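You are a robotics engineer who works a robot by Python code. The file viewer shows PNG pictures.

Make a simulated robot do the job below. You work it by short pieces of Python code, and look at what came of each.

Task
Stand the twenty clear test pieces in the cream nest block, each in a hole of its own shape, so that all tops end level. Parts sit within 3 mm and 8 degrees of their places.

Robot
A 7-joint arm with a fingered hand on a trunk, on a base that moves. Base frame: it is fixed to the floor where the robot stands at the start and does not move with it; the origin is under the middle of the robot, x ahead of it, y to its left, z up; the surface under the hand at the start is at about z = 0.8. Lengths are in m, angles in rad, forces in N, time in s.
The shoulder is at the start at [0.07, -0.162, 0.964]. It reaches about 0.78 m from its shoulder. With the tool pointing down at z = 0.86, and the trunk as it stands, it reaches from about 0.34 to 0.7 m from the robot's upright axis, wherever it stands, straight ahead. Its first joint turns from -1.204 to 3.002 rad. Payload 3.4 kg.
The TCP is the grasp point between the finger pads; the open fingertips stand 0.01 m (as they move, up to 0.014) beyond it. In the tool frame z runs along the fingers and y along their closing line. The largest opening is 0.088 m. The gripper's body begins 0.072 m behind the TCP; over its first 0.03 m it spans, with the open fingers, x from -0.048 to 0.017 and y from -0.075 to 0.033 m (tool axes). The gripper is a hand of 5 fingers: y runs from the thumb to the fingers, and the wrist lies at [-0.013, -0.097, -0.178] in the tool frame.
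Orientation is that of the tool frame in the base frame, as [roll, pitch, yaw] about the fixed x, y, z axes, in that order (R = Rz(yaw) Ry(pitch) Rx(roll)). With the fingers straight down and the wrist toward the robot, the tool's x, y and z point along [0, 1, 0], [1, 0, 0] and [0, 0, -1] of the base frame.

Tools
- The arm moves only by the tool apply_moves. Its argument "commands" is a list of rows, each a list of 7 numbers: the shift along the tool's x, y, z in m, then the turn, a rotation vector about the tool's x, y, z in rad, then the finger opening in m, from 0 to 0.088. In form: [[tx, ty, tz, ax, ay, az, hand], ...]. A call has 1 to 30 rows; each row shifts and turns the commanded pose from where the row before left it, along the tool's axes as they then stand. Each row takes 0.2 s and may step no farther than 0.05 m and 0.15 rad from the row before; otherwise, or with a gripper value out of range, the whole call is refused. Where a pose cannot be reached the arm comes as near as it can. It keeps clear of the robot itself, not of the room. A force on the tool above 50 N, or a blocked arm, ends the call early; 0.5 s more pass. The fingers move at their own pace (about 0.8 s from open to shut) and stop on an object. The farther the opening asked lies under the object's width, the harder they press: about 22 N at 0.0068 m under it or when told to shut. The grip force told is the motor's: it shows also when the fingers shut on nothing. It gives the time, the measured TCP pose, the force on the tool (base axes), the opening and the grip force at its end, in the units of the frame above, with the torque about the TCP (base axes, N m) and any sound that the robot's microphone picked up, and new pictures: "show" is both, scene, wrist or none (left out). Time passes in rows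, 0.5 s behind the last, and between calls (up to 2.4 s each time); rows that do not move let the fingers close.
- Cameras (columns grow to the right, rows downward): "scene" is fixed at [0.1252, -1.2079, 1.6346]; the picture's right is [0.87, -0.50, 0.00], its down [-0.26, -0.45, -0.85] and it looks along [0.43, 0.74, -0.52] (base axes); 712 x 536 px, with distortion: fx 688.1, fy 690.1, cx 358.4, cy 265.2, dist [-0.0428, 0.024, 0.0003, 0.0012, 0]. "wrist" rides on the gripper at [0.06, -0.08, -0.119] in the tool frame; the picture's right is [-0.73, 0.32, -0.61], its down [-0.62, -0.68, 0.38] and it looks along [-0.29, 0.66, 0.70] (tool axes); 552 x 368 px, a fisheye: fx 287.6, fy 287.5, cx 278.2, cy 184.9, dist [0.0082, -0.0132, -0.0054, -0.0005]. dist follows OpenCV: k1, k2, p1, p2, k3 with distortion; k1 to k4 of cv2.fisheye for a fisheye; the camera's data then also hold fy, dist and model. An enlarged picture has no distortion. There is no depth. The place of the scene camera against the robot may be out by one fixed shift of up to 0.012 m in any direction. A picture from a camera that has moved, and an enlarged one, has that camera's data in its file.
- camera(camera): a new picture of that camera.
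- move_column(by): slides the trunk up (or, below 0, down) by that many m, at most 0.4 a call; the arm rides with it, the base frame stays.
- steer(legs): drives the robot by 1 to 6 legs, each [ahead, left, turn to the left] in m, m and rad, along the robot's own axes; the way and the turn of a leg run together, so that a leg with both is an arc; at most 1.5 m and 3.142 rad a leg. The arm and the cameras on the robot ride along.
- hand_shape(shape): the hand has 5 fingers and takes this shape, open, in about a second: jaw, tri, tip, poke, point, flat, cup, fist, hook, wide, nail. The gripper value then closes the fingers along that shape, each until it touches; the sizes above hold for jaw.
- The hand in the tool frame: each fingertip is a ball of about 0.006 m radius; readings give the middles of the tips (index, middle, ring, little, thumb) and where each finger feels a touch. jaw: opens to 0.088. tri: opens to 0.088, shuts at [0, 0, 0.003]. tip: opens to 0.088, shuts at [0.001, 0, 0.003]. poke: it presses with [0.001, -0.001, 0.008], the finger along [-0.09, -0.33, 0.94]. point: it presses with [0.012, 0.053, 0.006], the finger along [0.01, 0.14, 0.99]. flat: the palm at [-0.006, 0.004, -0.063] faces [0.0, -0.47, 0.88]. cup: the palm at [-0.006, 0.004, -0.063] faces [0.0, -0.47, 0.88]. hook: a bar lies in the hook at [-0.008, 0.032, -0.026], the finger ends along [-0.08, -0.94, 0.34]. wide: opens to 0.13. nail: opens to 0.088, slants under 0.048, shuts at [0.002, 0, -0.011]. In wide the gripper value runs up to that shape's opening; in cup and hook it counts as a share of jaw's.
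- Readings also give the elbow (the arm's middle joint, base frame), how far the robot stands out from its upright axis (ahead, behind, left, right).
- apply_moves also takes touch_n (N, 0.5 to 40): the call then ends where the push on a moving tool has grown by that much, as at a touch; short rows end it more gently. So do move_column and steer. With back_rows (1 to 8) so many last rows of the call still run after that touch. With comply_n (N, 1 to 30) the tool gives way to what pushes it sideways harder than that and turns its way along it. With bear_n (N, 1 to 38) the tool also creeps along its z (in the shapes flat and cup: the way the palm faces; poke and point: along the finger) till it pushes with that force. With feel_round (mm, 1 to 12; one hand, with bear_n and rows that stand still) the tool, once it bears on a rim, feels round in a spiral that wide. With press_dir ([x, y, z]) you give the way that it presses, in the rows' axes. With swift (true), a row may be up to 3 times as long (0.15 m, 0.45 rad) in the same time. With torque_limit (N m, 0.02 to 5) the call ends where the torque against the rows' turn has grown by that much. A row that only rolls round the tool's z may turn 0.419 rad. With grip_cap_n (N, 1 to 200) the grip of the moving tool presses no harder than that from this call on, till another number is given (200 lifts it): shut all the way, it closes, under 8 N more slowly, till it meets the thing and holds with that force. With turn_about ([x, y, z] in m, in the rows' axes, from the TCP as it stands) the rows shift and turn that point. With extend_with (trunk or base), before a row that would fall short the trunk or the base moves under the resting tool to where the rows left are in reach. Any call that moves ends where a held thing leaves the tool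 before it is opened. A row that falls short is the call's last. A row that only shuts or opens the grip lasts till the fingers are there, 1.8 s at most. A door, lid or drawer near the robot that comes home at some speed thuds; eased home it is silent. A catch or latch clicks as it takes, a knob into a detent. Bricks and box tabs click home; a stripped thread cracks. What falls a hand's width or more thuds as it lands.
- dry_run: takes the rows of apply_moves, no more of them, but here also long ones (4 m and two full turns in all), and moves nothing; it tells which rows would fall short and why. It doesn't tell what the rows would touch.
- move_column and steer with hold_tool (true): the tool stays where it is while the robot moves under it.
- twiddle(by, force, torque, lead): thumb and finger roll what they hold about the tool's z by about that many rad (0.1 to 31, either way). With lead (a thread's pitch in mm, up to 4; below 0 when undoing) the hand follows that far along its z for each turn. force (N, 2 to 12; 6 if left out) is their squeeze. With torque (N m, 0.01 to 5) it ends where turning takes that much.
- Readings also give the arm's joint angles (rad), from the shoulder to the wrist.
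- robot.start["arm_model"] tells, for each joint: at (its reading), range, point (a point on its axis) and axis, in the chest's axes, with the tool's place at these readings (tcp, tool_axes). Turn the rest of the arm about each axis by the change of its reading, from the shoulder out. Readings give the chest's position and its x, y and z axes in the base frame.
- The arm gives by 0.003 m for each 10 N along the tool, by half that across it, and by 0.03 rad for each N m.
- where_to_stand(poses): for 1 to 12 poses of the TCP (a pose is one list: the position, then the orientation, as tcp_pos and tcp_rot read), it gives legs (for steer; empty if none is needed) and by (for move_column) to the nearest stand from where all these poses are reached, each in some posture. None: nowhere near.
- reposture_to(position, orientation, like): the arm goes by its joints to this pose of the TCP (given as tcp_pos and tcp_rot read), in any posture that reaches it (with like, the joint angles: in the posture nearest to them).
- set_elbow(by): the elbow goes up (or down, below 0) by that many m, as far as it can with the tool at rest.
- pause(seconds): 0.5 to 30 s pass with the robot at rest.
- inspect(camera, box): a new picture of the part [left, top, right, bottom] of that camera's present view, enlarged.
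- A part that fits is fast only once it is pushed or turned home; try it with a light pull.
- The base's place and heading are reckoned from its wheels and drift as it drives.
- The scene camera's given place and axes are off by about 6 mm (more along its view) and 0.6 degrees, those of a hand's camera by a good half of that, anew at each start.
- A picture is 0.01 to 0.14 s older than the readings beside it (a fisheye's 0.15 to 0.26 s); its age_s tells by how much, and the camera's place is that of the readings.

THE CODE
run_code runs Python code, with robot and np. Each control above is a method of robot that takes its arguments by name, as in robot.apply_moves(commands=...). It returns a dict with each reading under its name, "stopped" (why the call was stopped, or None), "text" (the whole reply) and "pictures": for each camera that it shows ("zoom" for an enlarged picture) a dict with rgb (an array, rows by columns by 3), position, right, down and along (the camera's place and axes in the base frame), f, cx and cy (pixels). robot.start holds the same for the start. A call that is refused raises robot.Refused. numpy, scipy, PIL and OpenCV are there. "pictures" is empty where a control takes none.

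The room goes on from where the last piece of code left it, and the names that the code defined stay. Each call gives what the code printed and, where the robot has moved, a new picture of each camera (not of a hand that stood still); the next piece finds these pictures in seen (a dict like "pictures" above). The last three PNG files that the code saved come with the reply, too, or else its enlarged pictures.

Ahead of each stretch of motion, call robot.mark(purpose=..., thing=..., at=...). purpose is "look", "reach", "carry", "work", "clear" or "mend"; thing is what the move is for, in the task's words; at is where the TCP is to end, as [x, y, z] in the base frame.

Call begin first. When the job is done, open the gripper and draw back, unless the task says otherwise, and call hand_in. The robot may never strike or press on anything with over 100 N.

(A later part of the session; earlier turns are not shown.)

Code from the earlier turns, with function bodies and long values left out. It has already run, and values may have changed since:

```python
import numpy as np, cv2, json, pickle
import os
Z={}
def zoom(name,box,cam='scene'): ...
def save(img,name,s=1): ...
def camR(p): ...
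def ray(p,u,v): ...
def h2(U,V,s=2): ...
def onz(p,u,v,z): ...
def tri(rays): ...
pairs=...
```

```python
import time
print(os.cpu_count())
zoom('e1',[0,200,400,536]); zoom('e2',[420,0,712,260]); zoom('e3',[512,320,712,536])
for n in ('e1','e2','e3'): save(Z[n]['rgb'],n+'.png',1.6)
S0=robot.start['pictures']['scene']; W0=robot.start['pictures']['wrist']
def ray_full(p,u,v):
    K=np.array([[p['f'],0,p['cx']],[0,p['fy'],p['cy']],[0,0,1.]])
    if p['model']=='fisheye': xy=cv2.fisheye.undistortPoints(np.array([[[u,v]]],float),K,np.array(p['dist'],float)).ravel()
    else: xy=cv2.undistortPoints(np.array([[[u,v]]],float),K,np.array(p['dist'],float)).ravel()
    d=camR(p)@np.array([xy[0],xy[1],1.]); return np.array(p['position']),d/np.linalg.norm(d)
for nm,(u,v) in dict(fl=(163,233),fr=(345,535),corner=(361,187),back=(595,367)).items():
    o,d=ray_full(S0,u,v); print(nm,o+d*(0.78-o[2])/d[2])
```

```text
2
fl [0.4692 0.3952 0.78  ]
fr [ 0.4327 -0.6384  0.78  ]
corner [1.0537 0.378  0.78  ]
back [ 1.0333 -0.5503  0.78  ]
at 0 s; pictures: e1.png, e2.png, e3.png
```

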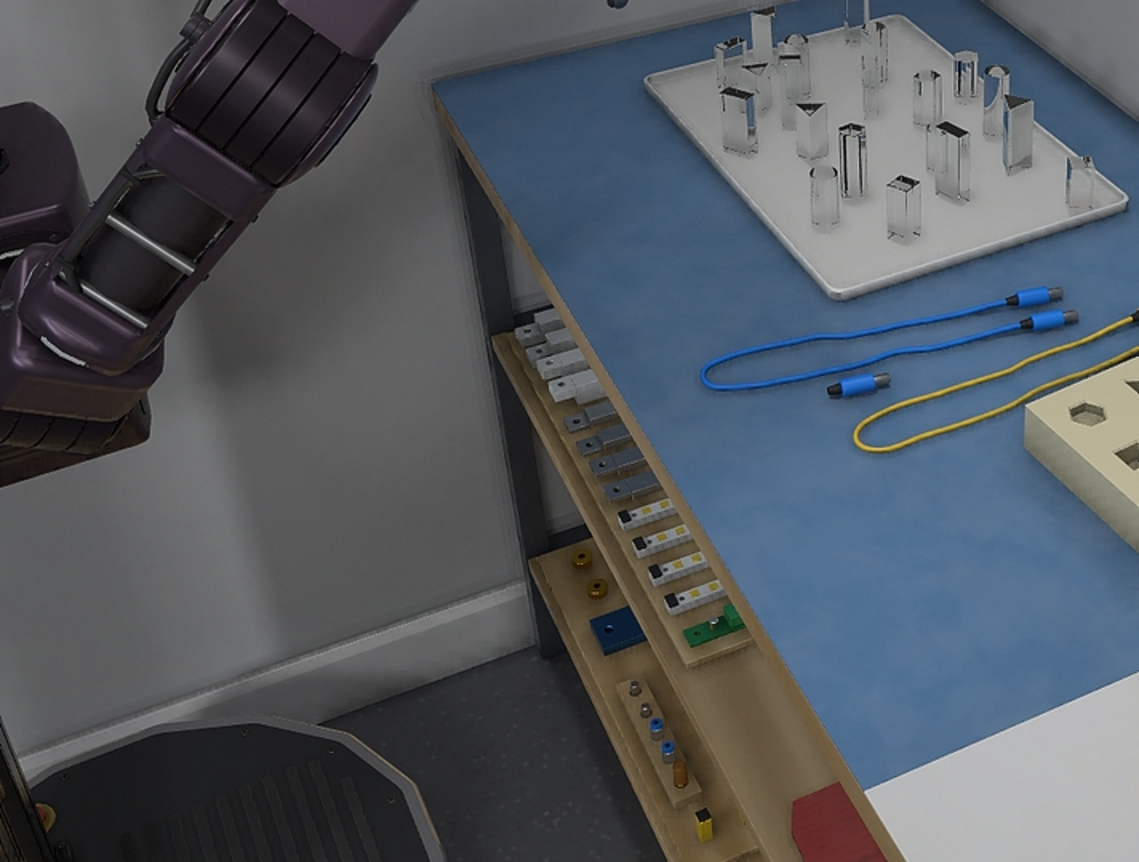

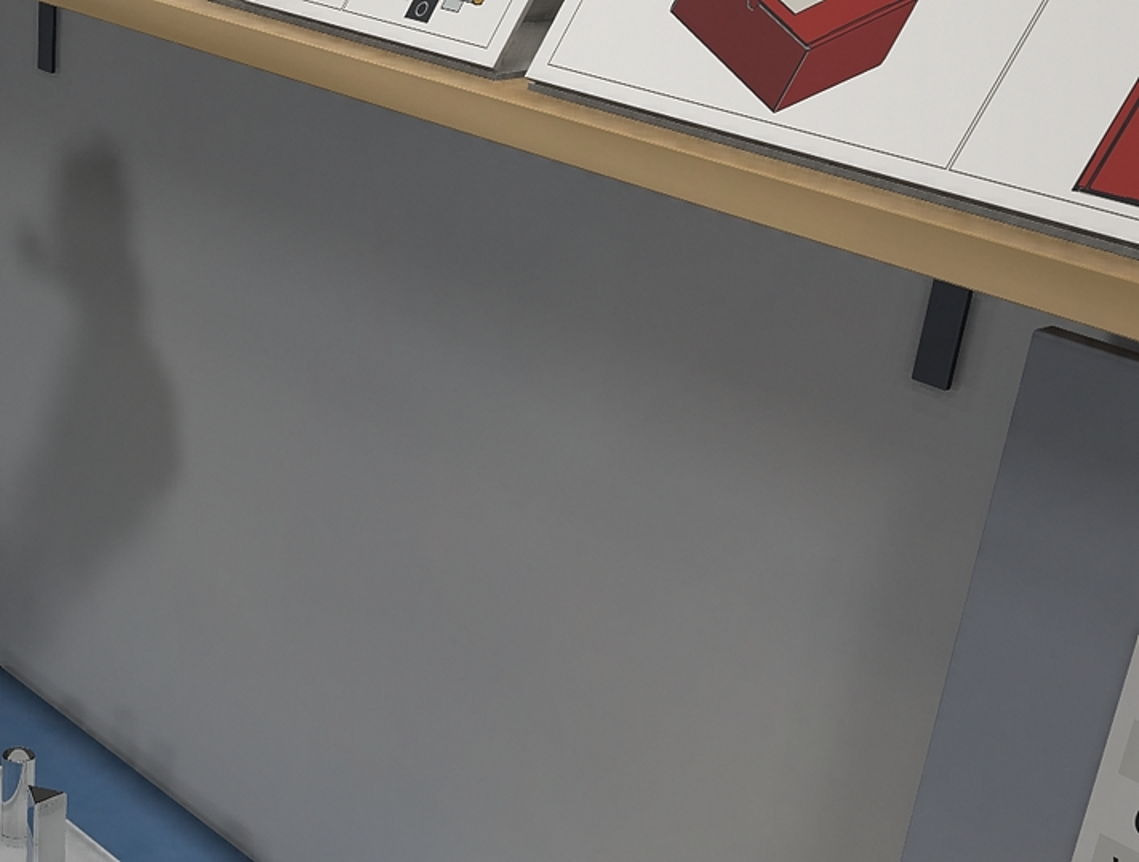

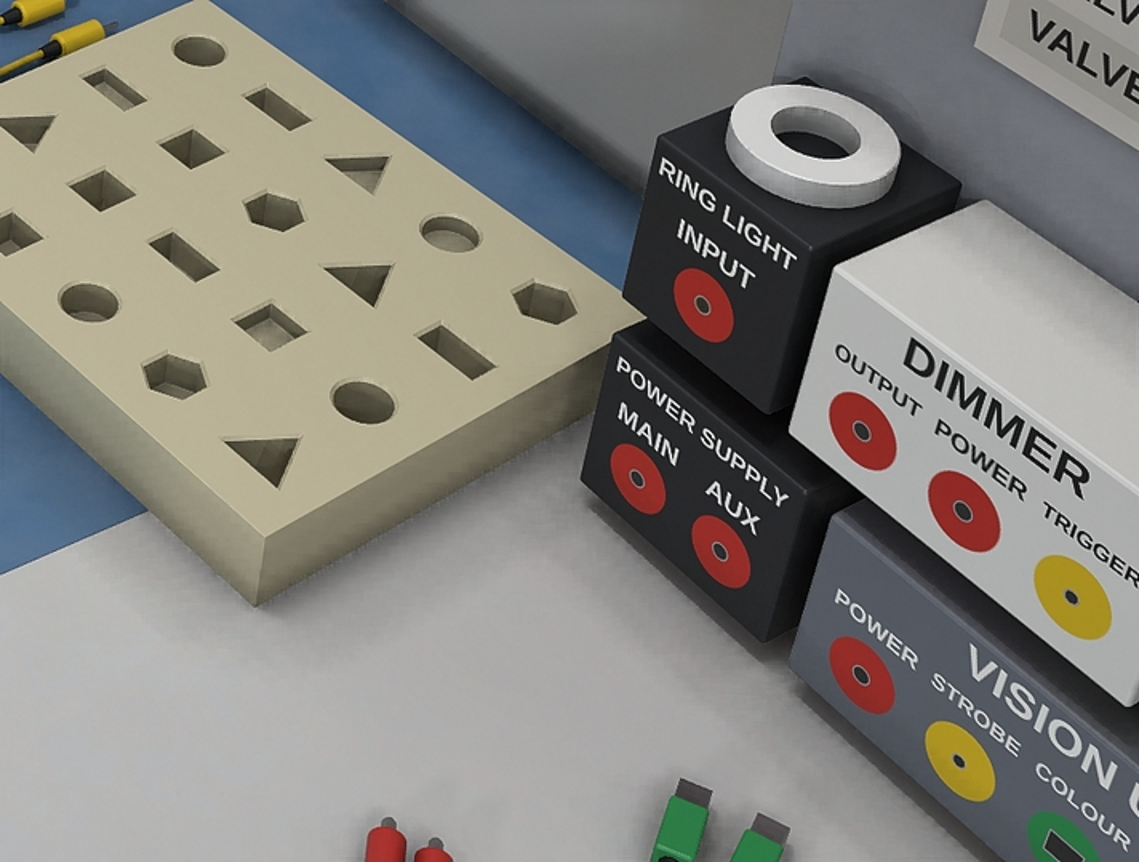

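```python
lib=r'''
import numpy as np, cv2, pickle
from PIL import Image
from scipy.spatial.transform import Rotation as Rot
from scipy.optimize import least_squares
def Rz(a): c,s=np.cos(a),np.sin(a); return np.array([[c,-s,0],[s,c,0],[0,0,1.]])
def R2(a): c,s=np.cos(a),np.sin(a); return np.array([[c,-s],[s,c]])
def rv(v): return Rot.from_rotvec(v).as_matrix()
def outline(sh,dims,grow=0.,n=48):
    # yaw 0: a face normal points along +x (rect: the wide face)
    if sh=='R':
        a,b=dims['Rw']/2+grow,dims['Rl']/2+grow; return np.array([[a,-b],[a,b],[-a,b],[-a,-b]])
    k={'S':4,'H':6,'T':3,'C':n}[sh]; ap=dims[sh]+grow
    r=ap if sh=='C' else ap/np.cos(np.pi/k)
    t=(np.arange(k)*2-1)*np.pi/k
    return np.c_[r*np.cos(t),r*np.sin(t)]
def ring(sh,dims,x,y,yaw,z,grow=0.):
    o=outline(sh,dims,grow)@R2(yaw).T+[x,y]; return np.c_[o,np.full(len(o),z)]
def projC(C,P):
    # C=(R,t,f,cx,cy)
    q=(np.atleast_2d(P)-C[1])@C[0]; return np.c_[C[2]*q[:,0]/q[:,2]+C[3],C[2]*q[:,1]/q[:,2]+C[4]]
def polydist(pts,poly):
    a=poly;b=np.roll(poly,-1,0);d=b-a
    t=np.clip(((pts[:,None]-a)*d).sum(2)/(d*d).sum(1),0,1); v=pts[:,None]-(a+t[...,None]*d); D=np.linalg.norm(v,axis=2); i=D.argmin(1)
    k=np.arange(len(pts)); s=np.sign(d[i,0]*v[k,i,1]-d[i,1]*v[k,i,0]); return D[k,i]*s
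'''
open('lib.py','w').write(lib); exec(lib)
clicks={
'R1':{'t1':([(160,468),(287,414),(336,438),(207,492)],[(175,697)]),'w1':([(369,531),(440,496),(487,523),(421,560)],[])},
'T1':{'t1':([(362,285),(498,241),(503,305)],[(517,617)]),'w1':([(457,407),(531,388),(575,456)],[(587,602)])},
'C1':{'t1':([(546,433),(685,429),(615,401),(615,461)],[(697,750),(640,797)]),'w1':([(669,575),(756,598),(697,556),(730,613)],[])},
'T2':{'t1':([(304,582),(465,562),(410,633)],[(422,872),(479,797)]),'w1':([(544,656),(643,650),(644,711)],[(649,804)])},
'S1':{'t1':([(520,520),(640,517),(641,570),(519,574)],[(538,941)]),'w1':([(724,674),(794,679),(821,727),(750,724)],[(807,857)])},
'R2':{'t1':([(187,731),(234,698),(381,738),(336,770)],[(209,1057),(403,1061)]),'t3':([],[(154,422)]),'w1':([(595,833),(610,803),(727,843)],[(717,981)])},
'T3':{'t1':([(609,791),(783,789),(690,860)],[]),'t3':([],[(468,468),(395,401),(553,398)]),'w1':([(859,869),(945,868),(932,924)],[(911,1005)])},
'S2':{'t1':([(882,160),(916,116),(1019,127),(988,172)],[(890,465)]),'w1':([(731,339),(795,364),(799,402)],[(790,533)])},
'H1':{'t1':([(976,370),(1004,340),(1075,332),(1122,356),(1093,386),(1021,390)],[(1128,669)]),'w1':([(882,540),(915,542),(947,565),(945,587)],[])},
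'R3':{'t1':([(986,521),(1064,518),(1074,595),(994,599)],[(1001,880),(1078,877)]),'w2':([(125,175),(174,178),(232,268),(179,265)],[(196,405)])},
'H2':{'t2':([(380,326),(411,294),(479,291),(520,319),(490,346),(420,349)],[(383,579),(424,609)]),'w2':([(381,291),(419,292),(463,353)],[(415,474)])},
'H3':{'t2':([(590,209),(646,192),(708,206),(711,237),(653,254),(591,241)],[(591,455),(650,471),(707,455)]),'w2':([(441,168),(484,189),(503,224),(414,187)],[])},
'C2':{'t2':([(740,297),(870,294),(805,265),(805,325)],[(736,630),(800,661)]),'w2':([(631,345),(706,372),(655,324),(685,390)],[(605,532)])},
'T4':{'t2':([(844,416),(993,447),(870,492)],[(862,835),(985,786)]),'w2':([(751,482),(831,512),(798,558)],[])},
'C3':{'t2':([(447,590),(465,563),(500,553)],[(448,806),(470,832)]),'w2':([(560,553),(616,597),(533,578),(590,622)],[(535,711),(487,662)])},
'R4':{'t2':([(491,581),(546,553),(668,612),(612,641)],[(491,926),(611,991),(666,958)]),'w2':([(667,628),(762,683),(750,714),(654,657)],[(659,835),(570,786)])},
'S3':{'t2':([(1166,738),(1282,731),(1305,790),(1186,797)],[(1157,966),(1176,1029)]),'w2':([(990,699),(1019,749),(949,712)],[])},
'H4':{'t3':([(608,264),(670,241),(736,253),(745,290),(685,312),(616,299)],[(694,664),(627,650)]),'w2':([(378,658),(433,670),(462,714),(436,744),(380,733),(350,689)],[])},
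'C4':{'t3':([(459,495),(601,489),(530,455),(530,527)],[(472,768),(541,803),(610,762)]),'w2':([(360,862),(427,912),(322,895),(385,949)],[(330,1043),(274,995)])},
'S4':{'t3':([(850,556),(925,506),(1022,541),(952,591)],[(855,829),(955,868),(1026,812)]),'w2':([(611,938),(624,878),(696,903),(686,962)],[(615,1044),(546,1022)])},
}
names=list(clicks)
dims=dict(Rw=0.014,Rl=0.034,S=0.0105,H=0.0115,T=0.009,C=0.012)
def cam0(p): return (camR(p),np.array(p['position'],float),p['f'],p['cx'],p['cy'])
PZ={}
for k in names:
    cs=[]
    for n,(top,bot) in clicks[k].items():
        if top: cs.append(ray(Z[n],*h2(*np.mean(top,0))))
    X,e=tri(cs); n=[n for n in clicks[k] if n[0]=='t' and clicks[k][n][0]][0]
    X=onz(Z[n],*h2(*np.mean(clicks[k][n][0],0)),X[2])
    best=None
    pts=np.array([h2(*p) for p in clicks[k][n][0]])
    for yaw in np.radians(np.arange(0,180 if k[0]!='T' else 120,2)):
        uv=projC(cam0(Z[n]),ring(k[0],dims,X[0],X[1],yaw,X[2])); c=np.linalg.norm(pts[:,None]-uv,axis=2).min(1).sum()
        if best is None or c<best[0]: best=(c,yaw)
    PZ[k]=np.array([X[0],X[1],best[1],X[2]-0.78])
dk=list(dims)
def unpack(x):
    return x[:6],x[6:12],x[12],dict(zip(dk,x[13:19])),{k:x[19+4*i:23+4*i] for i,k in enumerate(names)}
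def camc(p,c):
    C=cam0(p); return (rv(c[3:])@C[0],C[1]+c[:3])+C[2:]
def res(x,verbose=False):
    cs,cw,z0,dm,P=unpack(x); r=[]
    for k in names:
        rr=[]
        for n,(top,bot) in clicks[k].items():
            C=camc(Z[n],cs if n[0]=='t' else cw)
            for pts,z in ((top,z0+P[k][3]),(bot,z0)):
                if not pts: continue
                pts=np.array([h2(*p) for p in pts]); uv=projC(C,ring(k[0],dm,*P[k][:3],z))
                if k[0]=='C': rr+=list(polydist(pts,uv))
                else:
                    i=np.linalg.norm(pts[:,None]-uv,axis=2).argmin(1); rr+=list((pts-uv[i]).ravel())
        if verbose: print(k,P[k][:2],round(np.degrees(P[k][2]),1),'h',round(P[k][3]*1000,1),'rms',round(np.sqrt(np.mean(np.square(rr))),2),'max',round(np.abs(rr).max(),1))
        r+=list(np.array(rr)/0.7)
    r+=list(cs[:3]/0.008)+list(cs[3:]/0.008)+list(cw[:3]/0.0025)+list(cw[3:]/0.005)
    return np.array(r)
x0=np.r_[np.zeros(12),0.78,[dims[k] for k in dk],np.concatenate([PZ[k] for k in names])]
t=time.time()
sol=least_squares(res,x0,x_scale='jac',loss='soft_l1',max_nfev=40); print(time.time()-t)
res(sol.x,True); cs,cw,z0,dims,PZ=unpack(sol.x); print(cs,cw,z0,dims)
```

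```text
50.91014361381531
R1 [0.7232 0.2498] 104.6 h 46.6 rms 0.59 max 1.4
T1 [0.7727 0.2662] 96.3 h 62.5 rms 0.74 max 2.1
C1 [0.7689 0.1929] -96.0 h 63.9 rms 2.34 max 7.2
T2 [0.7224 0.1877] 74.3 h 46.6 rms 0.5 max 1.0
S1 [0.7385 0.1438] 63.4 h 71.1 rms 0.4 max 0.9
R2 [0.6729 0.1223] 31.2 h 62.4 rms 0.53 max 1.1
T3 [0.7253 0.0761] 60.9 h 54.6 rms 0.57 max 1.4
S2 [0.8767 0.2698] 44.9 h 63.1 rms 0.43 max 1.0
H1 [0.8485 0.1796] 9.5 h 63.1 rms 0.6 max 1.4
R3 [0.8163 0.1279] 154.5 h 55.2 rms 0.51 max 1.7
H2 [0.8503 0.0758] 5.5 h 55.0 rms 0.73 max 1.8
H3 [0.9109 0.104 ] 31.5 h 47.3 rms 0.66 max 2.5
C2 [0.8965 0.0247] 188.4 h 71.1 rms 0.45 max 1.3
T4 [ 0.8798 -0.035 ] 36.7 h 70.8 rms 0.44 max 1.1
C3 [ 0.817  -0.0046] -1281.1 h 46.7 rms 0.38 max 1.0
R4 [ 0.8034 -0.0505] 14.8 h 70.7 rms 0.74 max 1.9
S3 [ 0.8922 -0.1232] 65.7 h 47.1 rms 0.42 max 1.1
H4 [ 0.7261 -0.0067] 38.1 h 71.0 rms 0.4 max 0.9
C4 [ 0.6827 -0.0346] 100.9 h 55.2 rms 0.32 max 0.7
S4 [ 0.7336 -0.0853] 24.6 h 54.5 rms 0.63 max 1.1
[-0.0109  0.0005 -0.0022  0.0131 -0.0024 -0.0003] [-0.0017  0.0001  0.0001  0.0108  0.0043  0.0056] 0.8010728413164635 {'Rw': np.float64(0.013595054236074999), 'Rl': np.float64(0.029688888199173476), 'S': np.float64(0.010300879671738412), 'H': np.float64(0.011325234072594037), 'T': np.float64(0.008262751155764596), 'C': np.float64(0.012075875043222951)}
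at 0 s; pictures: none, as the robot has not moved
```

```python
grid=['HTRC','SSSR','CRHT','HSTC','TCRH']
hclicks={(0,0):('b1',[(240,527),(319,492),(413,517),(427,583),(349,618),(253,588)]),
(0,1):('b1',[(488,397),(712,388),(632,515)]),(0,2):('b1',[(765,281),(846,244),(984,350),(904,387)]),
(0,3):('b1',[(1044,195),(1216,208),(1120,150),(1140,254)]),(1,0):('b1',[(443,735),(570,674),(675,763),(548,824)]),
(1,1):('b1',[(725,604),(846,547),(951,633),(831,690)]),(1,2):('b1',[(995,480),(1113,425),(1221,507),(1104,562)]),
(2,1):('b1',[(962,775),(1051,734),(1203,859),(1116,901)]),(2,0):('b1',[(701,950),(897,962),(790,890),(808,1021)]),
(1,3):('b2',[(233,114),(311,77),(458,183),(380,221)]),(2,3):('b2',[(466,293),(690,284),(631,414)]),
(2,2):('b2',[(235,428),(311,392),(411,420),(434,487),(359,522),(259,492)]),(3,2):('b2',[(461,618),(699,606),(635,752)]),
(3,1):('b2',[(200,782),(325,719),(444,816),(321,881)]),(4,2):('b2',[(747,829),(834,783),(1010,919),(924,965)]),
(4,3):('b2',[(1035,697),(1109,658),(1214,688),(1250,761),(1176,800),(1069,769)]),(3,3):('b2',[(764,512),(956,537),(842,463),(880,585)]),
(3,0):('b3',[(384,373),(466,332),(569,365),(593,440),(511,483),(407,449)]),(4,0):('b3',[(614,592),(869,579),(795,750)]),
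(4,1):('b3',[(943,472),(1146,497),(1028,414),(1062,555)])}
def backC(C,u,v,z):
    d=C[0]@np.array([(u-C[3])/C[2],(v-C[4])/C[2],1.]); return C[1]+d*(z-C[1][2])/d[2]
A_top=None
for zt in (0.838,0.840,0.842):
    print(zt,backC(camc(Z['b1'],cs),*h2(42,517),zt), backC(camc(Z['b1'],cs),*h2(35,712),0.80))
zt=0.840
print('B',backC(camc(Z['b1'],cs),*h2(1138,43),zt),'D',backC(camc(Z['b3'],cs),*h2(752,886),zt))
for k in sorted(hclicks):
    n,pts=hclicks[k]; P=np.array([backC(camc(Z[n],cs),*h2(*p),zt) for p in pts])[:,:2]; c=P.mean(0); d=P-c
    print(k,grid[k[0]][k[1]],c,np.round(np.linalg.norm(d,axis=1)*1000,1),np.round(np.degrees(np.arctan2(d[:,1],d[:,0])),0))
```

```text
0.838 [ 0.6721 -0.375   0.838 ] [ 0.6713 -0.3759  0.8   ]
0.84 [ 0.6707 -0.3771  0.84  ] [ 0.6713 -0.3759  0.8   ]
0.842 [ 0.6693 -0.3792  0.842 ] [ 0.6713 -0.3759  0.8   ]
B [ 0.8986 -0.3636  0.84  ] D [ 0.6857 -0.6613  0.84  ]
(0, 0) H [ 0.7045 -0.4075] [15.5 15.3 15.8 15.5 15.5 15.3] [ 124.   64.    4.  -58. -116. -178.]
(0, 1) T [ 0.7592 -0.4046] [20.6 20.7 20.6] [ 123.    3. -117.]
(0, 2) R [ 0.8137 -0.4013] [18.8 19.1 18.7 19. ] [ 121.   66.  -60. -114.]
(0, 3) C [ 0.8686 -0.3981] [13.9 13.9 14.3 14.3] [ 142.  -38.   57. -123.]
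(1, 0) S [ 0.7074 -0.4625] [17.3 17.6 17.3 17.4] [ 139.   49.  -41. -131.]
(1, 1) S [ 0.762  -0.4592] [17.2 17.5 17.1 17.3] [ 138.   49.  -42. -131.]
(1, 2) S [ 0.8168 -0.4561] [17.4 17.5 17.3 17.3] [ 139.   48.  -42. -131.]
(1, 3) R [ 0.8714 -0.453 ] [18.6 18.9 18.6 18.9] [ 121.   66.  -59. -114.]
(2, 0) C [ 0.7103 -0.5173] [14.  14.  14.2 13.9] [ 145.  -36.   58. -122.]
(2, 1) R [ 0.7648 -0.5141] [18.9 18.8 18.8 18.8] [ 120.   65.  -61. -114.]
(2, 2) H [ 0.8196 -0.511 ] [15.5 15.3 15.7 15.4 15.3 15.3] [ 124.   63.    3.  -58. -117. -178.]
(2, 3) T [ 0.8744 -0.508 ] [20.4 20.5 20.4] [ 123.    3. -117.]
(3, 0) H [ 0.7133 -0.5721] [15.5 15.4 15.4 15.4 15.4 15.4] [ 123.   63.    3.  -57. -117. -176.]
(3, 1) S [ 0.7677 -0.5689] [17.3 17.4 17.1 17.4] [ 138.   48.  -42. -131.]
(3, 2) T [ 0.8226 -0.5659] [20.4 20.8 20.4] [ 124.    3. -117.]
(3, 3) C [ 0.877 -0.563] [14.1 13.9 14.1 13.9] [ 138.  -43.   57. -122.]
(4, 0) T [ 0.7162 -0.6269] [20.5 20.8 20.7] [ 123.    3. -117.]
(4, 1) C [ 0.7707 -0.6238] [14.  13.9 14.1 14. ] [ 140.  -41.   57. -122.]
(4, 2) R [ 0.8253 -0.6206] [18.9 18.9 18.8 18.7] [ 121.   65.  -60. -114.]
(4, 3) H [ 0.8799 -0.6174] [15.3 15.3 15.5 15.4 15.2 15.5] [ 123.   62.    4.  -57. -117. -176.]
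at 0 s; pictures: none, as the robot has not moved
```

```python
AM=robot.start['arm_model']
q0=np.array(AM['at']); QL=np.array(AM['range']); AP=np.array(AM['point']); AX=np.array(AM['axis']); AX/=np.linalg.norm(AX,axis=1)[:,None]
T0p=np.array(AM['tcp']); T0R=np.array(AM['tool_axes']).T
U,_,Vt=np.linalg.svd(T0R); T0R=U@Vt
KS=[np.array([[0,-a[2],a[1]],[a[2],0,-a[0]],[-a[1],a[0],0]]) for a in AX]
def fk(q):
    R=np.eye(3);t=np.zeros(3);ps=[];ax=[]
    for i in range(7):
        ps.append(R@AP[i]+t);ax.append(R@AX[i]); a=q[i]-q0[i]
        Ri=np.eye(3)+np.sin(a)*KS[i]+(1-np.cos(a))*KS[i]@KS[i]
        t=t+R@(AP[i]-Ri@AP[i]);R=R@Ri
    return R@T0p+t,R@T0R,np.array(ps),np.array(ax)
def logR(R):
    w=np.array([R[2,1]-R[1,2],R[0,2]-R[2,0],R[1,0]-R[0,1]])/2; s=np.linalg.norm(w); c=(np.trace(R)-1)/2
    return w*(np.arctan2(s,c)/s if s>1e-9 else 1.)
def ik(p,R,q,it=60,marg=0.03):
    q=q.copy()
    for _ in range(it):
        pp,RR,ps,ax=fk(q); e=np.r_[p-pp,0.3*logR(R@RR.T)]
        if np.linalg.norm(e)<2e-4: break
        J=np.r_[np.cross(ax,pp-ps).T,0.3*ax.T]; act=np.ones(7)
        for _ in range(3):
            Ja=J*act; dq=Ja.T@np.linalg.solve(Ja@Ja.T+1e-4*np.eye(6),e)
            bad=((q<=QL[:,0]+marg+1e-6)&(dq<0))|((q>=QL[:,1]-marg-1e-6)&(dq>0))
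            if not (bad&(act>0)).any(): break
            act[bad]=0
        dq*=min(1,0.3/max(1e-9,np.abs(dq).max())); q=np.clip(q+dq,QL[:,0]+marg,QL[:,1]-marg)
    return q,np.linalg.norm(e)
def Rtool(psi): # tool y at angle psi from +x, z down
    y=np.array([np.cos(psi),np.sin(psi),0]);z=np.array([0,0,-1.]);return np.c_[np.cross(y,z),y,z]
for a in (0.035,0.3,0.5,0.7,1.0):
    q=q0.copy();q[3]=a;ps=fk(q)[2];print(a,np.linalg.norm(ps[5]-ps[1]))
print('wrist in tool',T0R.T@(AP[5]-T0p), T0R.T@AX[6])
def camfull(p,c): return rv(c[3:])@camR(p),np.array(p['position'])+c[:3]
C=camc(Z['e1'],cs)
for nm,(u,v),z in (('fl',(432,85),0.8),('fr',(893,860),0.8),('base',(255,716),0.2),('base',(415,785),0.2),('base',(440,858),0.2),('base',(415,785),0.3),('base',(440,858),0.3),('base',(255,716),0.3),('leg',(542,656),0.0)):
    print(nm,backC(C,*h2(u,v,1.6),z))
for nm,(u,v) in (('shelf1',(493,336)),('shelf2',(530,559)),('shelf2b',(667,858)),('shelf1b',(765,858))):
    print(nm,[backC(C,*h2(u,v,1.6),z).round(3) for z in (0.2,0.25,0.5,0.55)])
C=camc(Z['e3'],cs)
print('box bottom',backC(C,*h2(581,483,1.6),0.8),backC(C,*h2(764,643,1.6),0.8))
print('box top',[backC(C,*h2(659,136,1.6),z) for z in (0.9,0.93,0.95,0.97)])
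C=camc(Z['e2'],cs)
print('shelf',[backC(C,*h2(900,268,1.6),z) for z in (1.25,1.3,1.35,1.4)]); print('bracket',[backC(C,*h2(930,385,1.6),z) for z in (1.2,1.25,1.3)])
```

```text
0.035 0.5709105899408148
0.3 0.5721682694173105
0.5 0.5665166379950627
0.7 0.5552455925839804
1.0 0.5280701136385398
wrist in tool [-0.0126 -0.0969 -0.1778] [-0.0001  0.6018  0.7986]
fl [0.4592 0.408  0.8   ]
fr [ 0.4148 -0.6391  0.8   ]
base [0.1374 0.2658 0.2   ]
base [0.258  0.0919 0.2   ]
base [ 0.2545 -0.0064  0.2   ]
base [0.248  0.0011 0.3   ]
base [ 0.2448 -0.0902  0.3   ]
base [0.1358 0.163  0.3   ]
leg [0.4706 0.3893 0.    ]
shelf1 [array([0.567, 0.796, 0.2  ]), array([0.551, 0.726, 0.25 ]), array([0.472, 0.376, 0.5  ]), array([0.456, 0.306, 0.55 ])]
shelf2 [array([0.466, 0.346, 0.2  ]), array([0.453, 0.292, 0.25 ]), array([0.392, 0.021, 0.5  ]), array([ 0.38 , -0.034,  0.55 ])]
shelf2b [array([ 0.444, -0.117,  0.2  ]), array([ 0.433, -0.155,  0.25 ]), array([ 0.375, -0.346,  0.5  ]), array([ 0.363, -0.384,  0.55 ])]
shelf1b [array([ 0.526, -0.165,  0.2  ]), array([ 0.511, -0.201,  0.25 ]), array([ 0.44 , -0.383,  0.5  ]), array([ 0.425, -0.42 ,  0.55 ])]
box bottom [ 0.8483 -0.6772  0.8   ] [ 0.8462 -0.7751  0.8   ]
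box top [array([ 0.9421, -0.6095,  0.9   ]), array([ 0.9082, -0.634 ,  0.93  ]), array([ 0.8856, -0.6504,  0.95  ]), array([ 0.863 , -0.6667,  0.97  ])]
shelf [array([ 1.3049, -0.3188,  1.25  ]), array([ 1.1493, -0.435 ,  1.3   ]), array([ 0.9936, -0.5512,  1.35  ]), array([ 0.8379, -0.6674,  1.4   ])]
bracket [array([ 1.2726, -0.3803,  1.2   ]), array([ 1.1387, -0.476 ,  1.25  ]), array([ 1.0047, -0.5716,  1.3   ])]
at 0 s; pictures: none, as the robot has not moved
```

```python
C=camc(Z['e1'],cs)
pts=[(25,782),(90,742),(175,722),(255,716),(330,729),(385,755),(415,785),(432,825),(440,858)]
for z in (0.18,0.2,0.22,0.25,0.28):
    P=np.array([backC(C,*h2(u,v,1.6),z) for u,v in pts]); print(z,np.round(np.linalg.norm(P[:,:2],axis=1),3),np.round(np.degrees(np.arctan2(P[:,1],P[:,0]))))
zoom('h1',[180,70,330,215]); zoom('e4',[0,440,220,536]); zoom('h2',[0,70,330,400])
for n in ('h1','e4','h2'): save(Z[n]['rgb'],n+'.png',1.5)
```

```text
0.18 [0.327 0.339 0.327 0.318 0.305 0.294 0.282 0.266 0.257] [105.  93.  79.  64.  48.  34.  23.  11.   2.]
0.2 [0.306 0.317 0.307 0.299 0.29  0.282 0.274 0.261 0.255] [106.  93.  78.  63.  46.  31.  20.   8.  -1.]
0.22 [0.286 0.296 0.286 0.281 0.275 0.271 0.266 0.258 0.254] [106.  93.  77.  61.  43.  28.  16.   4.  -5.]
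0.25 [0.254 0.264 0.256 0.254 0.254 0.257 0.257 0.254 0.254] [107.  93.  75.  57.  39.  22.  10.  -2. -11.]
0.28 [0.223 0.232 0.226 0.229 0.235 0.245 0.251 0.253 0.257] [109.  93.  73.  53.  33.  16.   4.  -8. -17.]
at 0 s; pictures: h1.png, e4.png, h2.png
```

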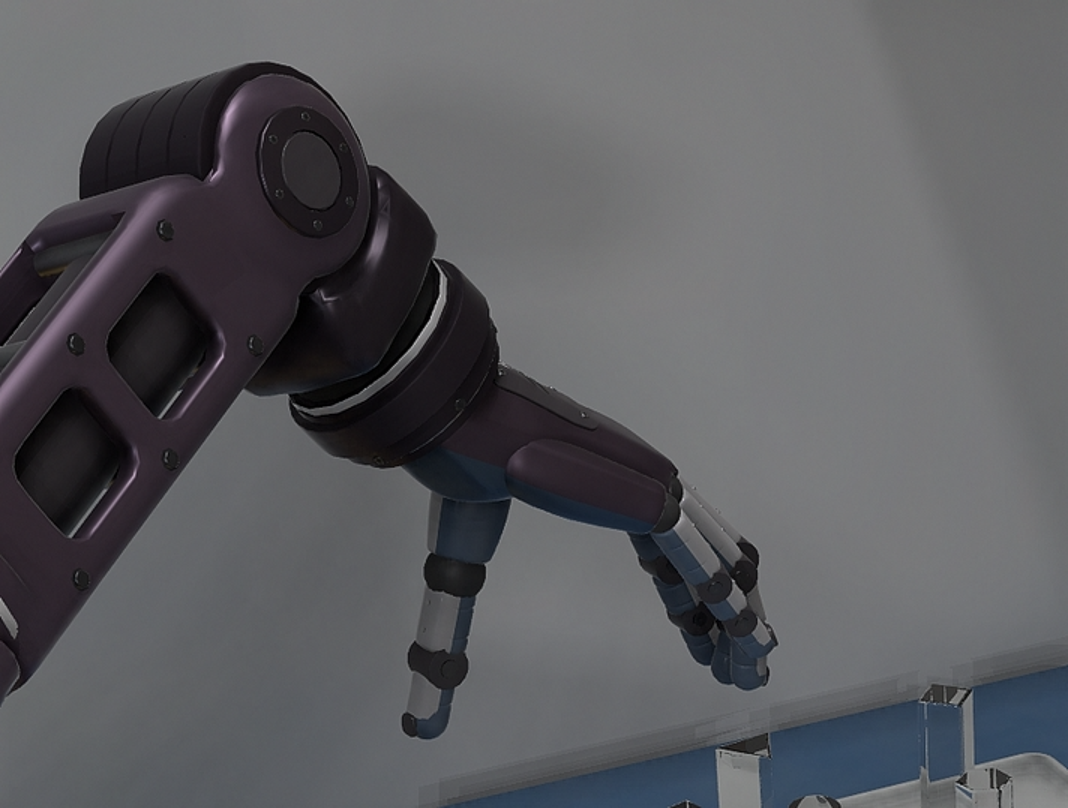

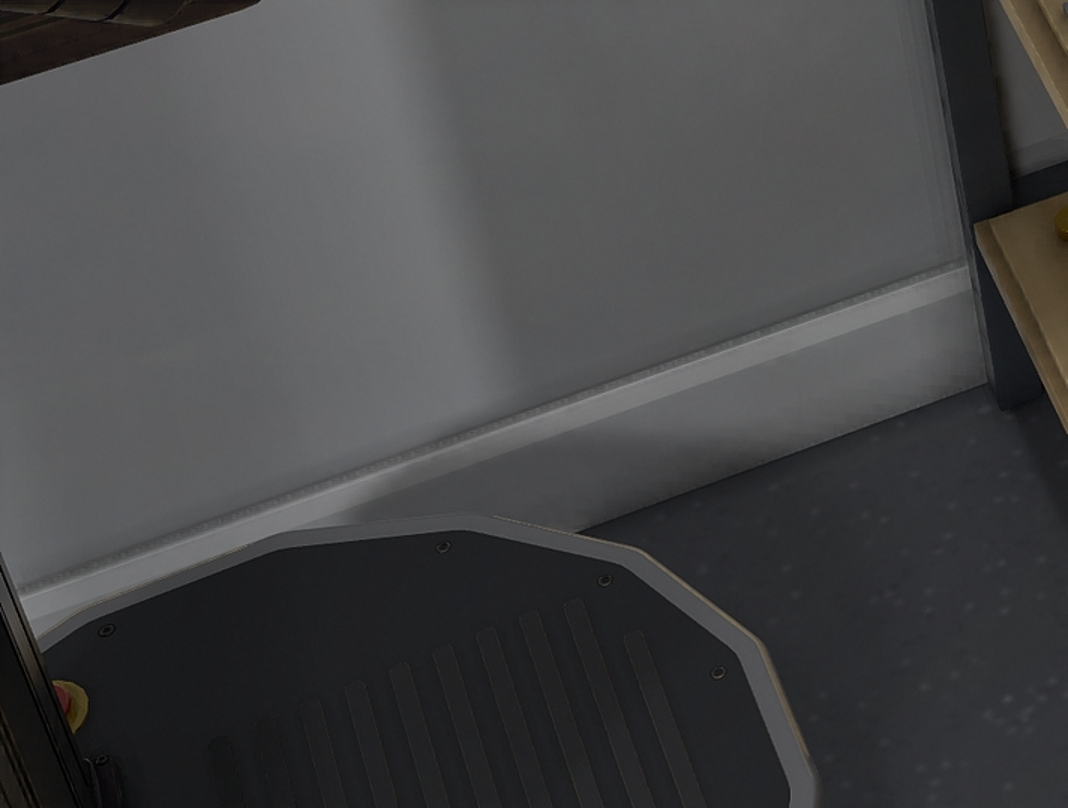

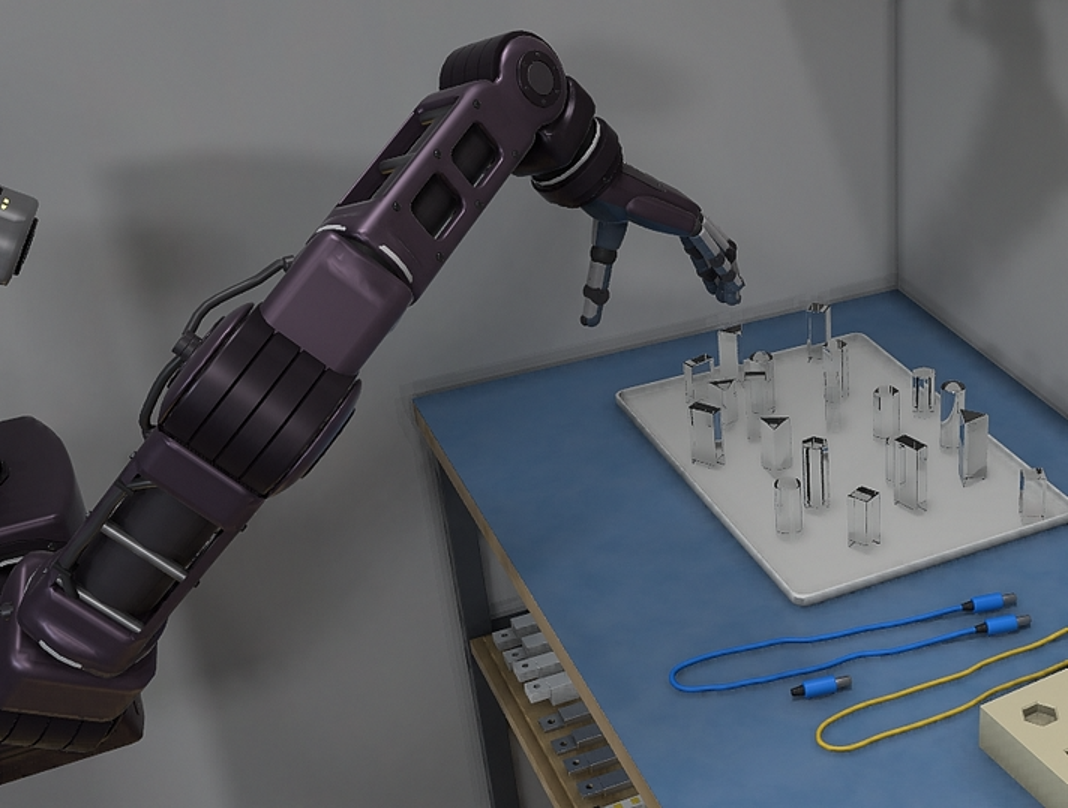

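```python
robot.mark(purpose="reach",thing="clear test piece",at=[0.5235,-0.1639,1.1277])
r=robot.hand_shape(shape='tri'); print(r['text'])
zoom('h1b',[210,115,330,215]); zoom('h3',[180,90,420,350],'wrist')
save(Z['h1b']['rgb'],'a.png',1.5); save(Z['h3']['rgb'],'b.png',1.5)
```

```text
clock: 0.9
tcp_pos: [0.5238, -0.1641, 1.1276]
tcp_rot: [-3.14, -0.002, 1.57]
contact_force: [0.4, 0.6, 0.3]
moment: [-0.02, 0.01, 0.04]
opening: 0.0865
grasp_force: 0.1
shape: tri
fingertips: [[0.0059, 0.0491, 0.0013], [-0.0069, 0.0499, 0.0024], [-0.021, -0.0058, -0.0418], [-0.0314, -0.0072, -0.0458], [0.0003, -0.0504, 0.0013]]
joint angles: [2.597, 0.55, -2.061, 1.269, -1.175, 1.41, -2.534]
elbow: [0.2229, -0.3032, 1.1946]
trunk travel left (down, up): [-0.45, 0.49]
robot x, y, heading: [-0.0018, 0.003, 0.0]
stands out: [0.587, 0.261, 0.261, 0.38]
chest position: [0.0007, -0.0006, 0.9638]
chest axes: [[1.0, 0.0, -0.0006], [0.0, 1.0, 0.0015], [0.0006, -0.0015, 1.0]]
at 1 s; pictures: scene, wrist, a.png, b.png
```

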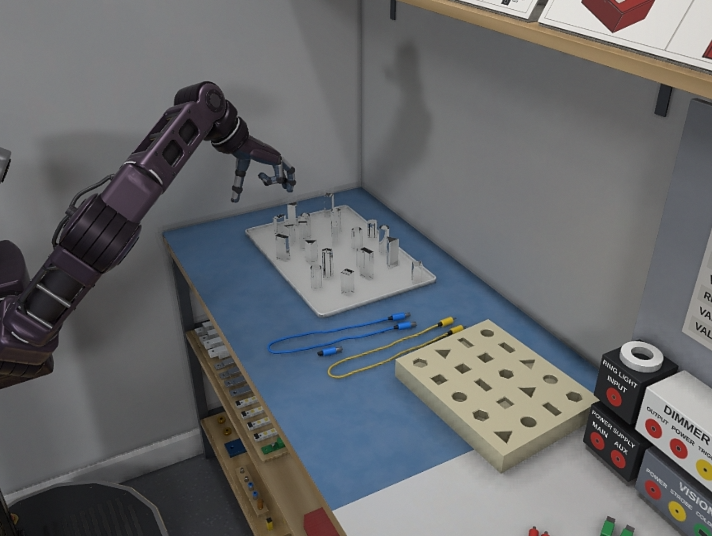

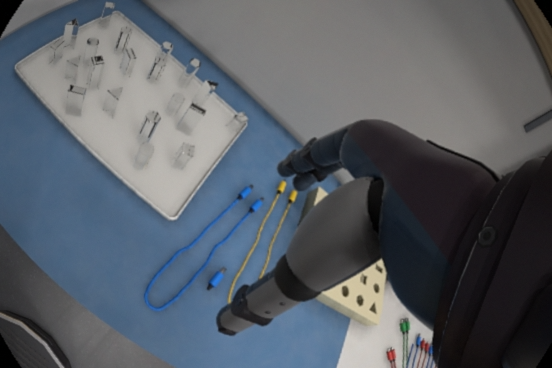

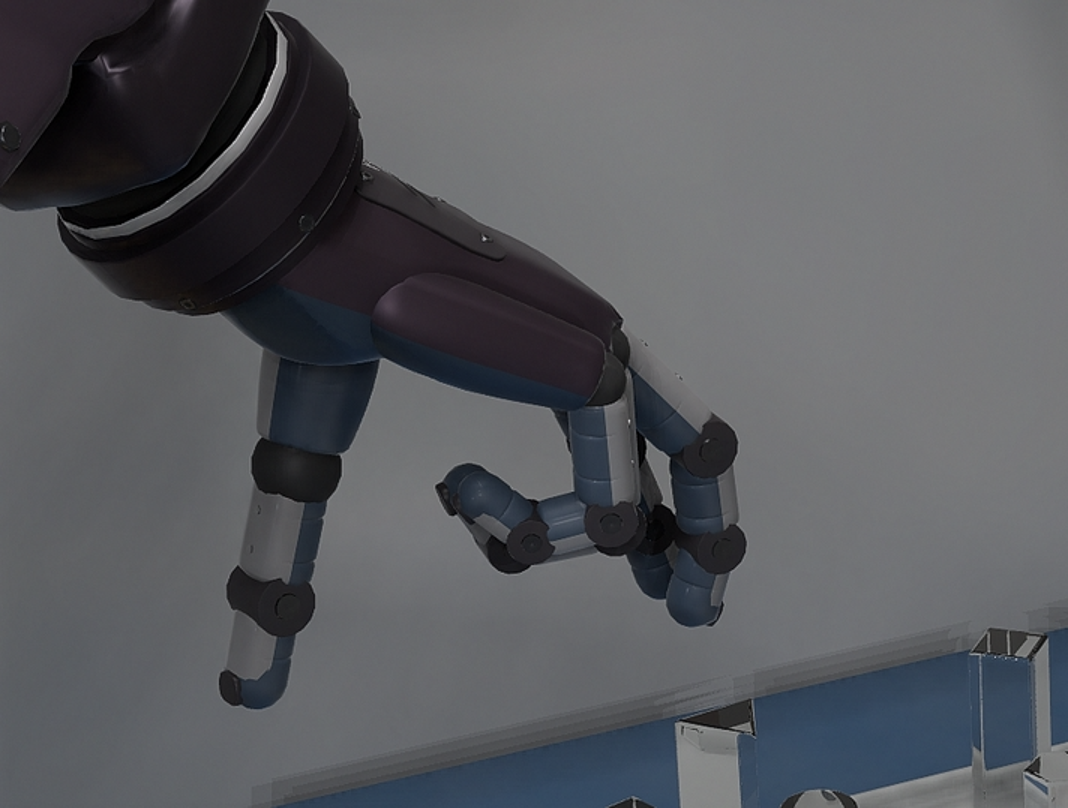

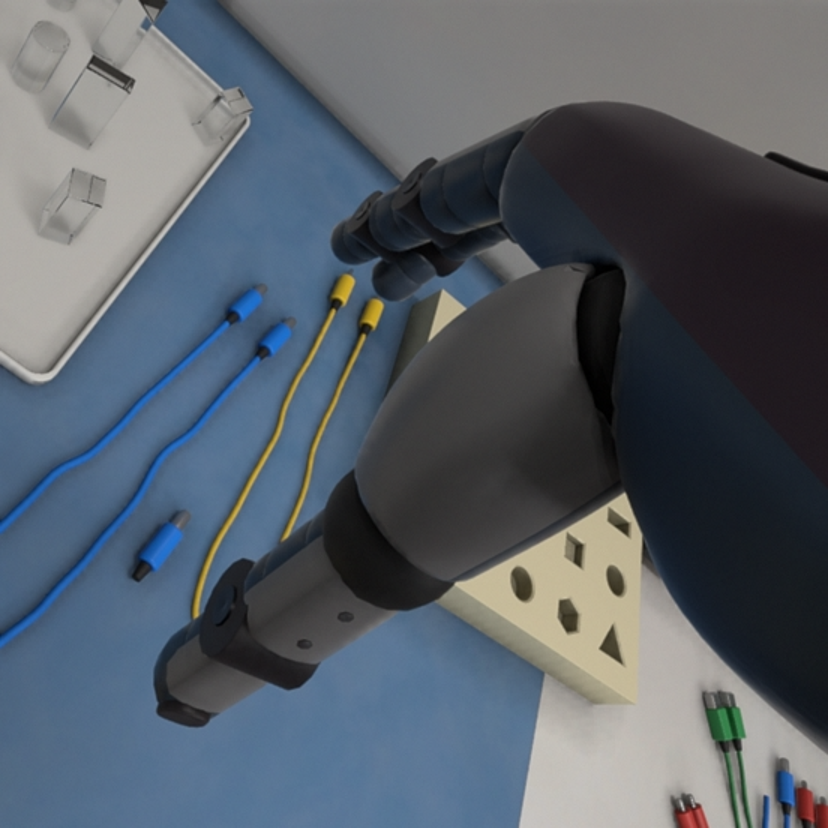

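```python
BLK=dict(c=np.array([0.7922,-0.5125]),yaw=np.radians(3.15),z=0.840)
def holexy(r,c): return BLK['c']+R2(BLK['yaw'])@np.array([(c-1.5)*0.055,(2-r)*0.055])
print(holexy(0,0),holexy(4,3))
def wrap(a): return (a+np.pi)%(2*np.pi)-np.pi
step={'R':180,'S':90,'H':60,'T':120,'C':30}
def psis(sh,yaw):
    a=np.degrees(yaw)+(180 if sh=='T' else 0)
    if sh=='C': a=0
    o=[(a+k*step[sh]+180)%360-180 for k in range(360//step[sh])]
    return sorted([v for v in o if -95<v<110])
hyaw={'R':0,'S':0,'H':np.pi/6,'T':np.pi,'C':0}
qseed=np.array([1.9,0.8,-1.9,0.9,-1.2,1.0,-2.3])
def reach(base,p,psi,seed=None,emin=0.6):
    bx,by,th,cz=base; R=Rz(-th); pl=R@(np.array(p)-[bx,by,cz]); Rl=R@Rtool(psi)
    w=pl+Rl@np.array([-0.0126,-0.0969,-0.1778]); d=np.linalg.norm(w-AP[1])
    if d>0.558: return None,d
    q,e=ik(pl,Rl,qseed if seed is None else seed,marg=0.06)
    return (q if e<1e-3 else None),d
th=np.radians(42)
off=R2(th)@np.array([0.0694,-0.1602]); print(off)
sys_=np.arange(-0.02,-0.40,-0.04)
def base_for(sy): 
    by=sy-off[1]; return (0.165+0.045*by,by,th,1.08)
print(' '*16,np.round(sys_,2))
t=time.time()
for k in names:
    for ps in psis(k[0],PZ[k][2]):
        if k[0]=='C' and ps not in (0,30,60): continue
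        p=[PZ[k][0],PZ[k][1],0.801+PZ[k][3]-0.009]
        print(k,int(round(PZ[k][3]*1000)),'%4d'%ps,' '.join(('%3d'%(d*1000) if q is not None else (' . ' if d>0.558 else ' x ')) for q,d in (reach(base_for(sy),p,np.radians(ps)) for sy in sys_)))
for r_ in range(5):
  for c_ in range(4):
    sh=grid[r_][c_]
    for ps in psis(sh,BLK['yaw']+hyaw[sh]):
        if ps>40 or (sh=='C' and ps not in (0,-30,-60)): continue
        p=[*holexy(r_,c_),0.866]
        print(sh,r_,c_,'%4d'%ps,' '.join(('%3d'%(d*1000) if q is not None else (' . ' if d>0.558 else ' x ')) for q,d in (reach(base_for(sy),p,np.radians(ps)) for sy in sys_)))
print(time.time()-t)
```

```text
[ 0.7038 -0.4072] [ 0.8806 -0.6178]
[ 0.1588 -0.0726]
                 [-0.02 -0.06 -0.1  -0.14 -0.18 -0.22 -0.26 -0.3  -0.34 -0.38]
R1 47  -75  x   x   .   .   .   .   .   .   .   . 
R1 47  104  x   x   x   x   .   .   .   .   .   . 
T1 63  -83  .   .   .   .   .   .   .   .   .   . 
T1 63   36 437 460 485 512 540  .   .   .   .   . 
C1 64    0 402 425 450 477 506 537  .   .   .   . 
C1 64   30 398 417 439 462 489 516 546  .   .   . 
C1 64   60 425 440 458 479 502 527  x   .   .   . 
T2 47   14 356 378 403 430 460 490 522 556  .   . 
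S1 71  -26  x  401 427 455 485 516 548  .   .   . 
S1 71   63  x  399 414 432 453 476 501 528  x   . 
R2 62   31 286 301 321 344 370 399 429 461 494 528
T3 55    0 318 332 350 372 396 423 452 483 514 547
S2 63  -45  .   .   .   .   .   .   .   .   .   . 
S2 63   44  x   x   .   .   .   .   .   .   .   . 
H1 63  -50 525  x   .   .   .   .   .   .   .   . 
H1 63    9 464 481 502 524 549  .   .   .   .   . 
H1 63   69  x   x   x   x   .   .   .   .   .   . 
R3 55  -25 438 458 480 504 530 557  .   .   .   . 
H2 55  -54 490 507 526  x   .   .   .   .   .   . 
H2 55    5 438 448 462 478 498 519 543  .   .   . 
H2 55   65  x   x   x   x   x   x   .   .   .   . 
H3 47  -88  .   .   .   .   .   .   .   .   .   . 
H3 47  -28 522 537 555  .   .   .   .   .   .   . 
H3 47   31 516 524 535 549  .   .   .   .   .   . 
H3 47   91  .   .   .   .   .   .   .   .   .   . 
C2 71    0 476 482 491 503 519 536 556  .   .   . 
C2 71   30 494 496 502 510 522 536 553  .   .   . 
C2 71   60  x   x   x   x   x   .   .   .   .   . 
T4 71  -23 461 466 473 485 499 515 535 556  .   . 
T4 71   96  .   .   .   .   .   .   .   .   .   . 
C3 47    0 399 403 411 422 437 455 476 499 524 551
C3 47   30 420 419 423 430 440 454 471 490 512 536
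C3 47   60  x   x   x   x   x   x   x   x   x   x 
R4 71   14 394 391 392 397 406 419 435 454 475 499
S3 47  -24 482 479 480 484 491 501 514 530 548  . 
S3 47   65  .   .   x   x   x   x   x   .   .   . 
H4 71  -81  x   x   x   x   x   x   x   x   .   . 
H4 71  -21  x   x   x   x  371 396 422 451 481 512
H4 71   38 338 335 338 345 356 371 390 412 436 463
H4 71   98 435 431  x   x   x   x   x   x   x   x 
C4 55    0 266 267  x  286 303 324 348 375 404 435
C4 55   30 293 288 287 293 303 319 338 361 386 414
C4 55   60 340 331 328 329 335 346 360 379 400 424
S4 54  -65  x   x   x   x   x   x   x   x   x   x 
S4 54   24 349 340 335 334 339 348 361 378 399 422
H 0 0  -86 464 441 421 404 391  x   x   x   x   x 
H 0 0  -26 456 427 400 375 353 334 319 309 304 303
H 0 0   33 544 513 482 453 427 402  x   x  345 334
T 0 1    3  x   x   x   x  421 401 384 371 362 357
R 0 2    3  .   x   x   x  466 448 434 422 415 411
C 0 3  -60  .  551 535 522 511 503 498 497 499 504
C 0 3  -30  .  545 526 509 494 483 475 470 468 470
C 0 3    0  .   .   x   x  509 494 481 472 466 464
S 1 0  -86 502 477 454 433 415 401  x   x   x   x 
S 1 0    3  x   x   x   x   x  393 370 349 332 319
S 1 1  -86 541 518 497 479 464  x   x   x   x   x 
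S 1 1    3  .   x   x   x   x  434 413 395 381 370
S 1 2  -86  .   .  543 527 513  x   x   x   x   x 
S 1 2    3  .   .   x   x   x  478 459 444 431 422
R 1 3    3  .   .   .   .   x   x  507 493 483 475
C 2 0  -60 531 501 473 446 422 400 381 366 354 347
C 2 0  -30  x  514 483 453 425 400 376 356 339 327
C 2 0    0  .   x   x   x   x   x  403 379 357 339
R 2 1    3  .   .   x   x   x   x  447 425 406 391
H 2 2  -86  .   .   .  555 538 523  x   x   x   x 
H 2 2  -26  .   .   x  530 507 486 467 452 439 430
H 2 2   33  .   .   .   .   .  557  x   x   x   x 
T 2 3    3  .   .   .   .   .   x   x   x  503 492
H 3 0  -86  .   .  530 504 479 457 438 421 408  x 
H 3 0  -26  .   .   x  500 470 442 415 391 369 351
H 3 0   33  .   .   .   .  557 526 496 468 442 417
S 3 1  -86  .   .   .  544 522 502 485  x   x   x 
S 3 1    3  .   .   .   .   x   x   x   x  437 418
T 3 2    3  .   .   .   .   .   x   x   x  482 465
C 3 3  -60  .   .   .   .   .   .  552 538 528 520
C 3 3  -30  .   .   .   .   .   .  542 525 511 500
C 3 3    0  .   .   .   .   .   .   .   x   x  511
T 4 0    3  .   .   .   .   x   x   x   x   x  409
C 4 1  -60  .   .   .   .  538 513 490 469 451 436
C 4 1  -30  .   .   .   .   x  517 491 466 445 425
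C 4 1    0  .   .   .   .   .   x   x   x   x  446
R 4 2    3  .   .   .   .   .   .   .   x   x   x 
H 4 3  -86  .   .   .   .   .   .   .   .   .   . 
H 4 3  -26  .   .   .   .   .   .   .  555 537 521
H 4 3   33  .   .   .   .   .   .   .   .   .   . 
6.939948558807373
at 1 s; pictures: none, as the robot has not moved
```

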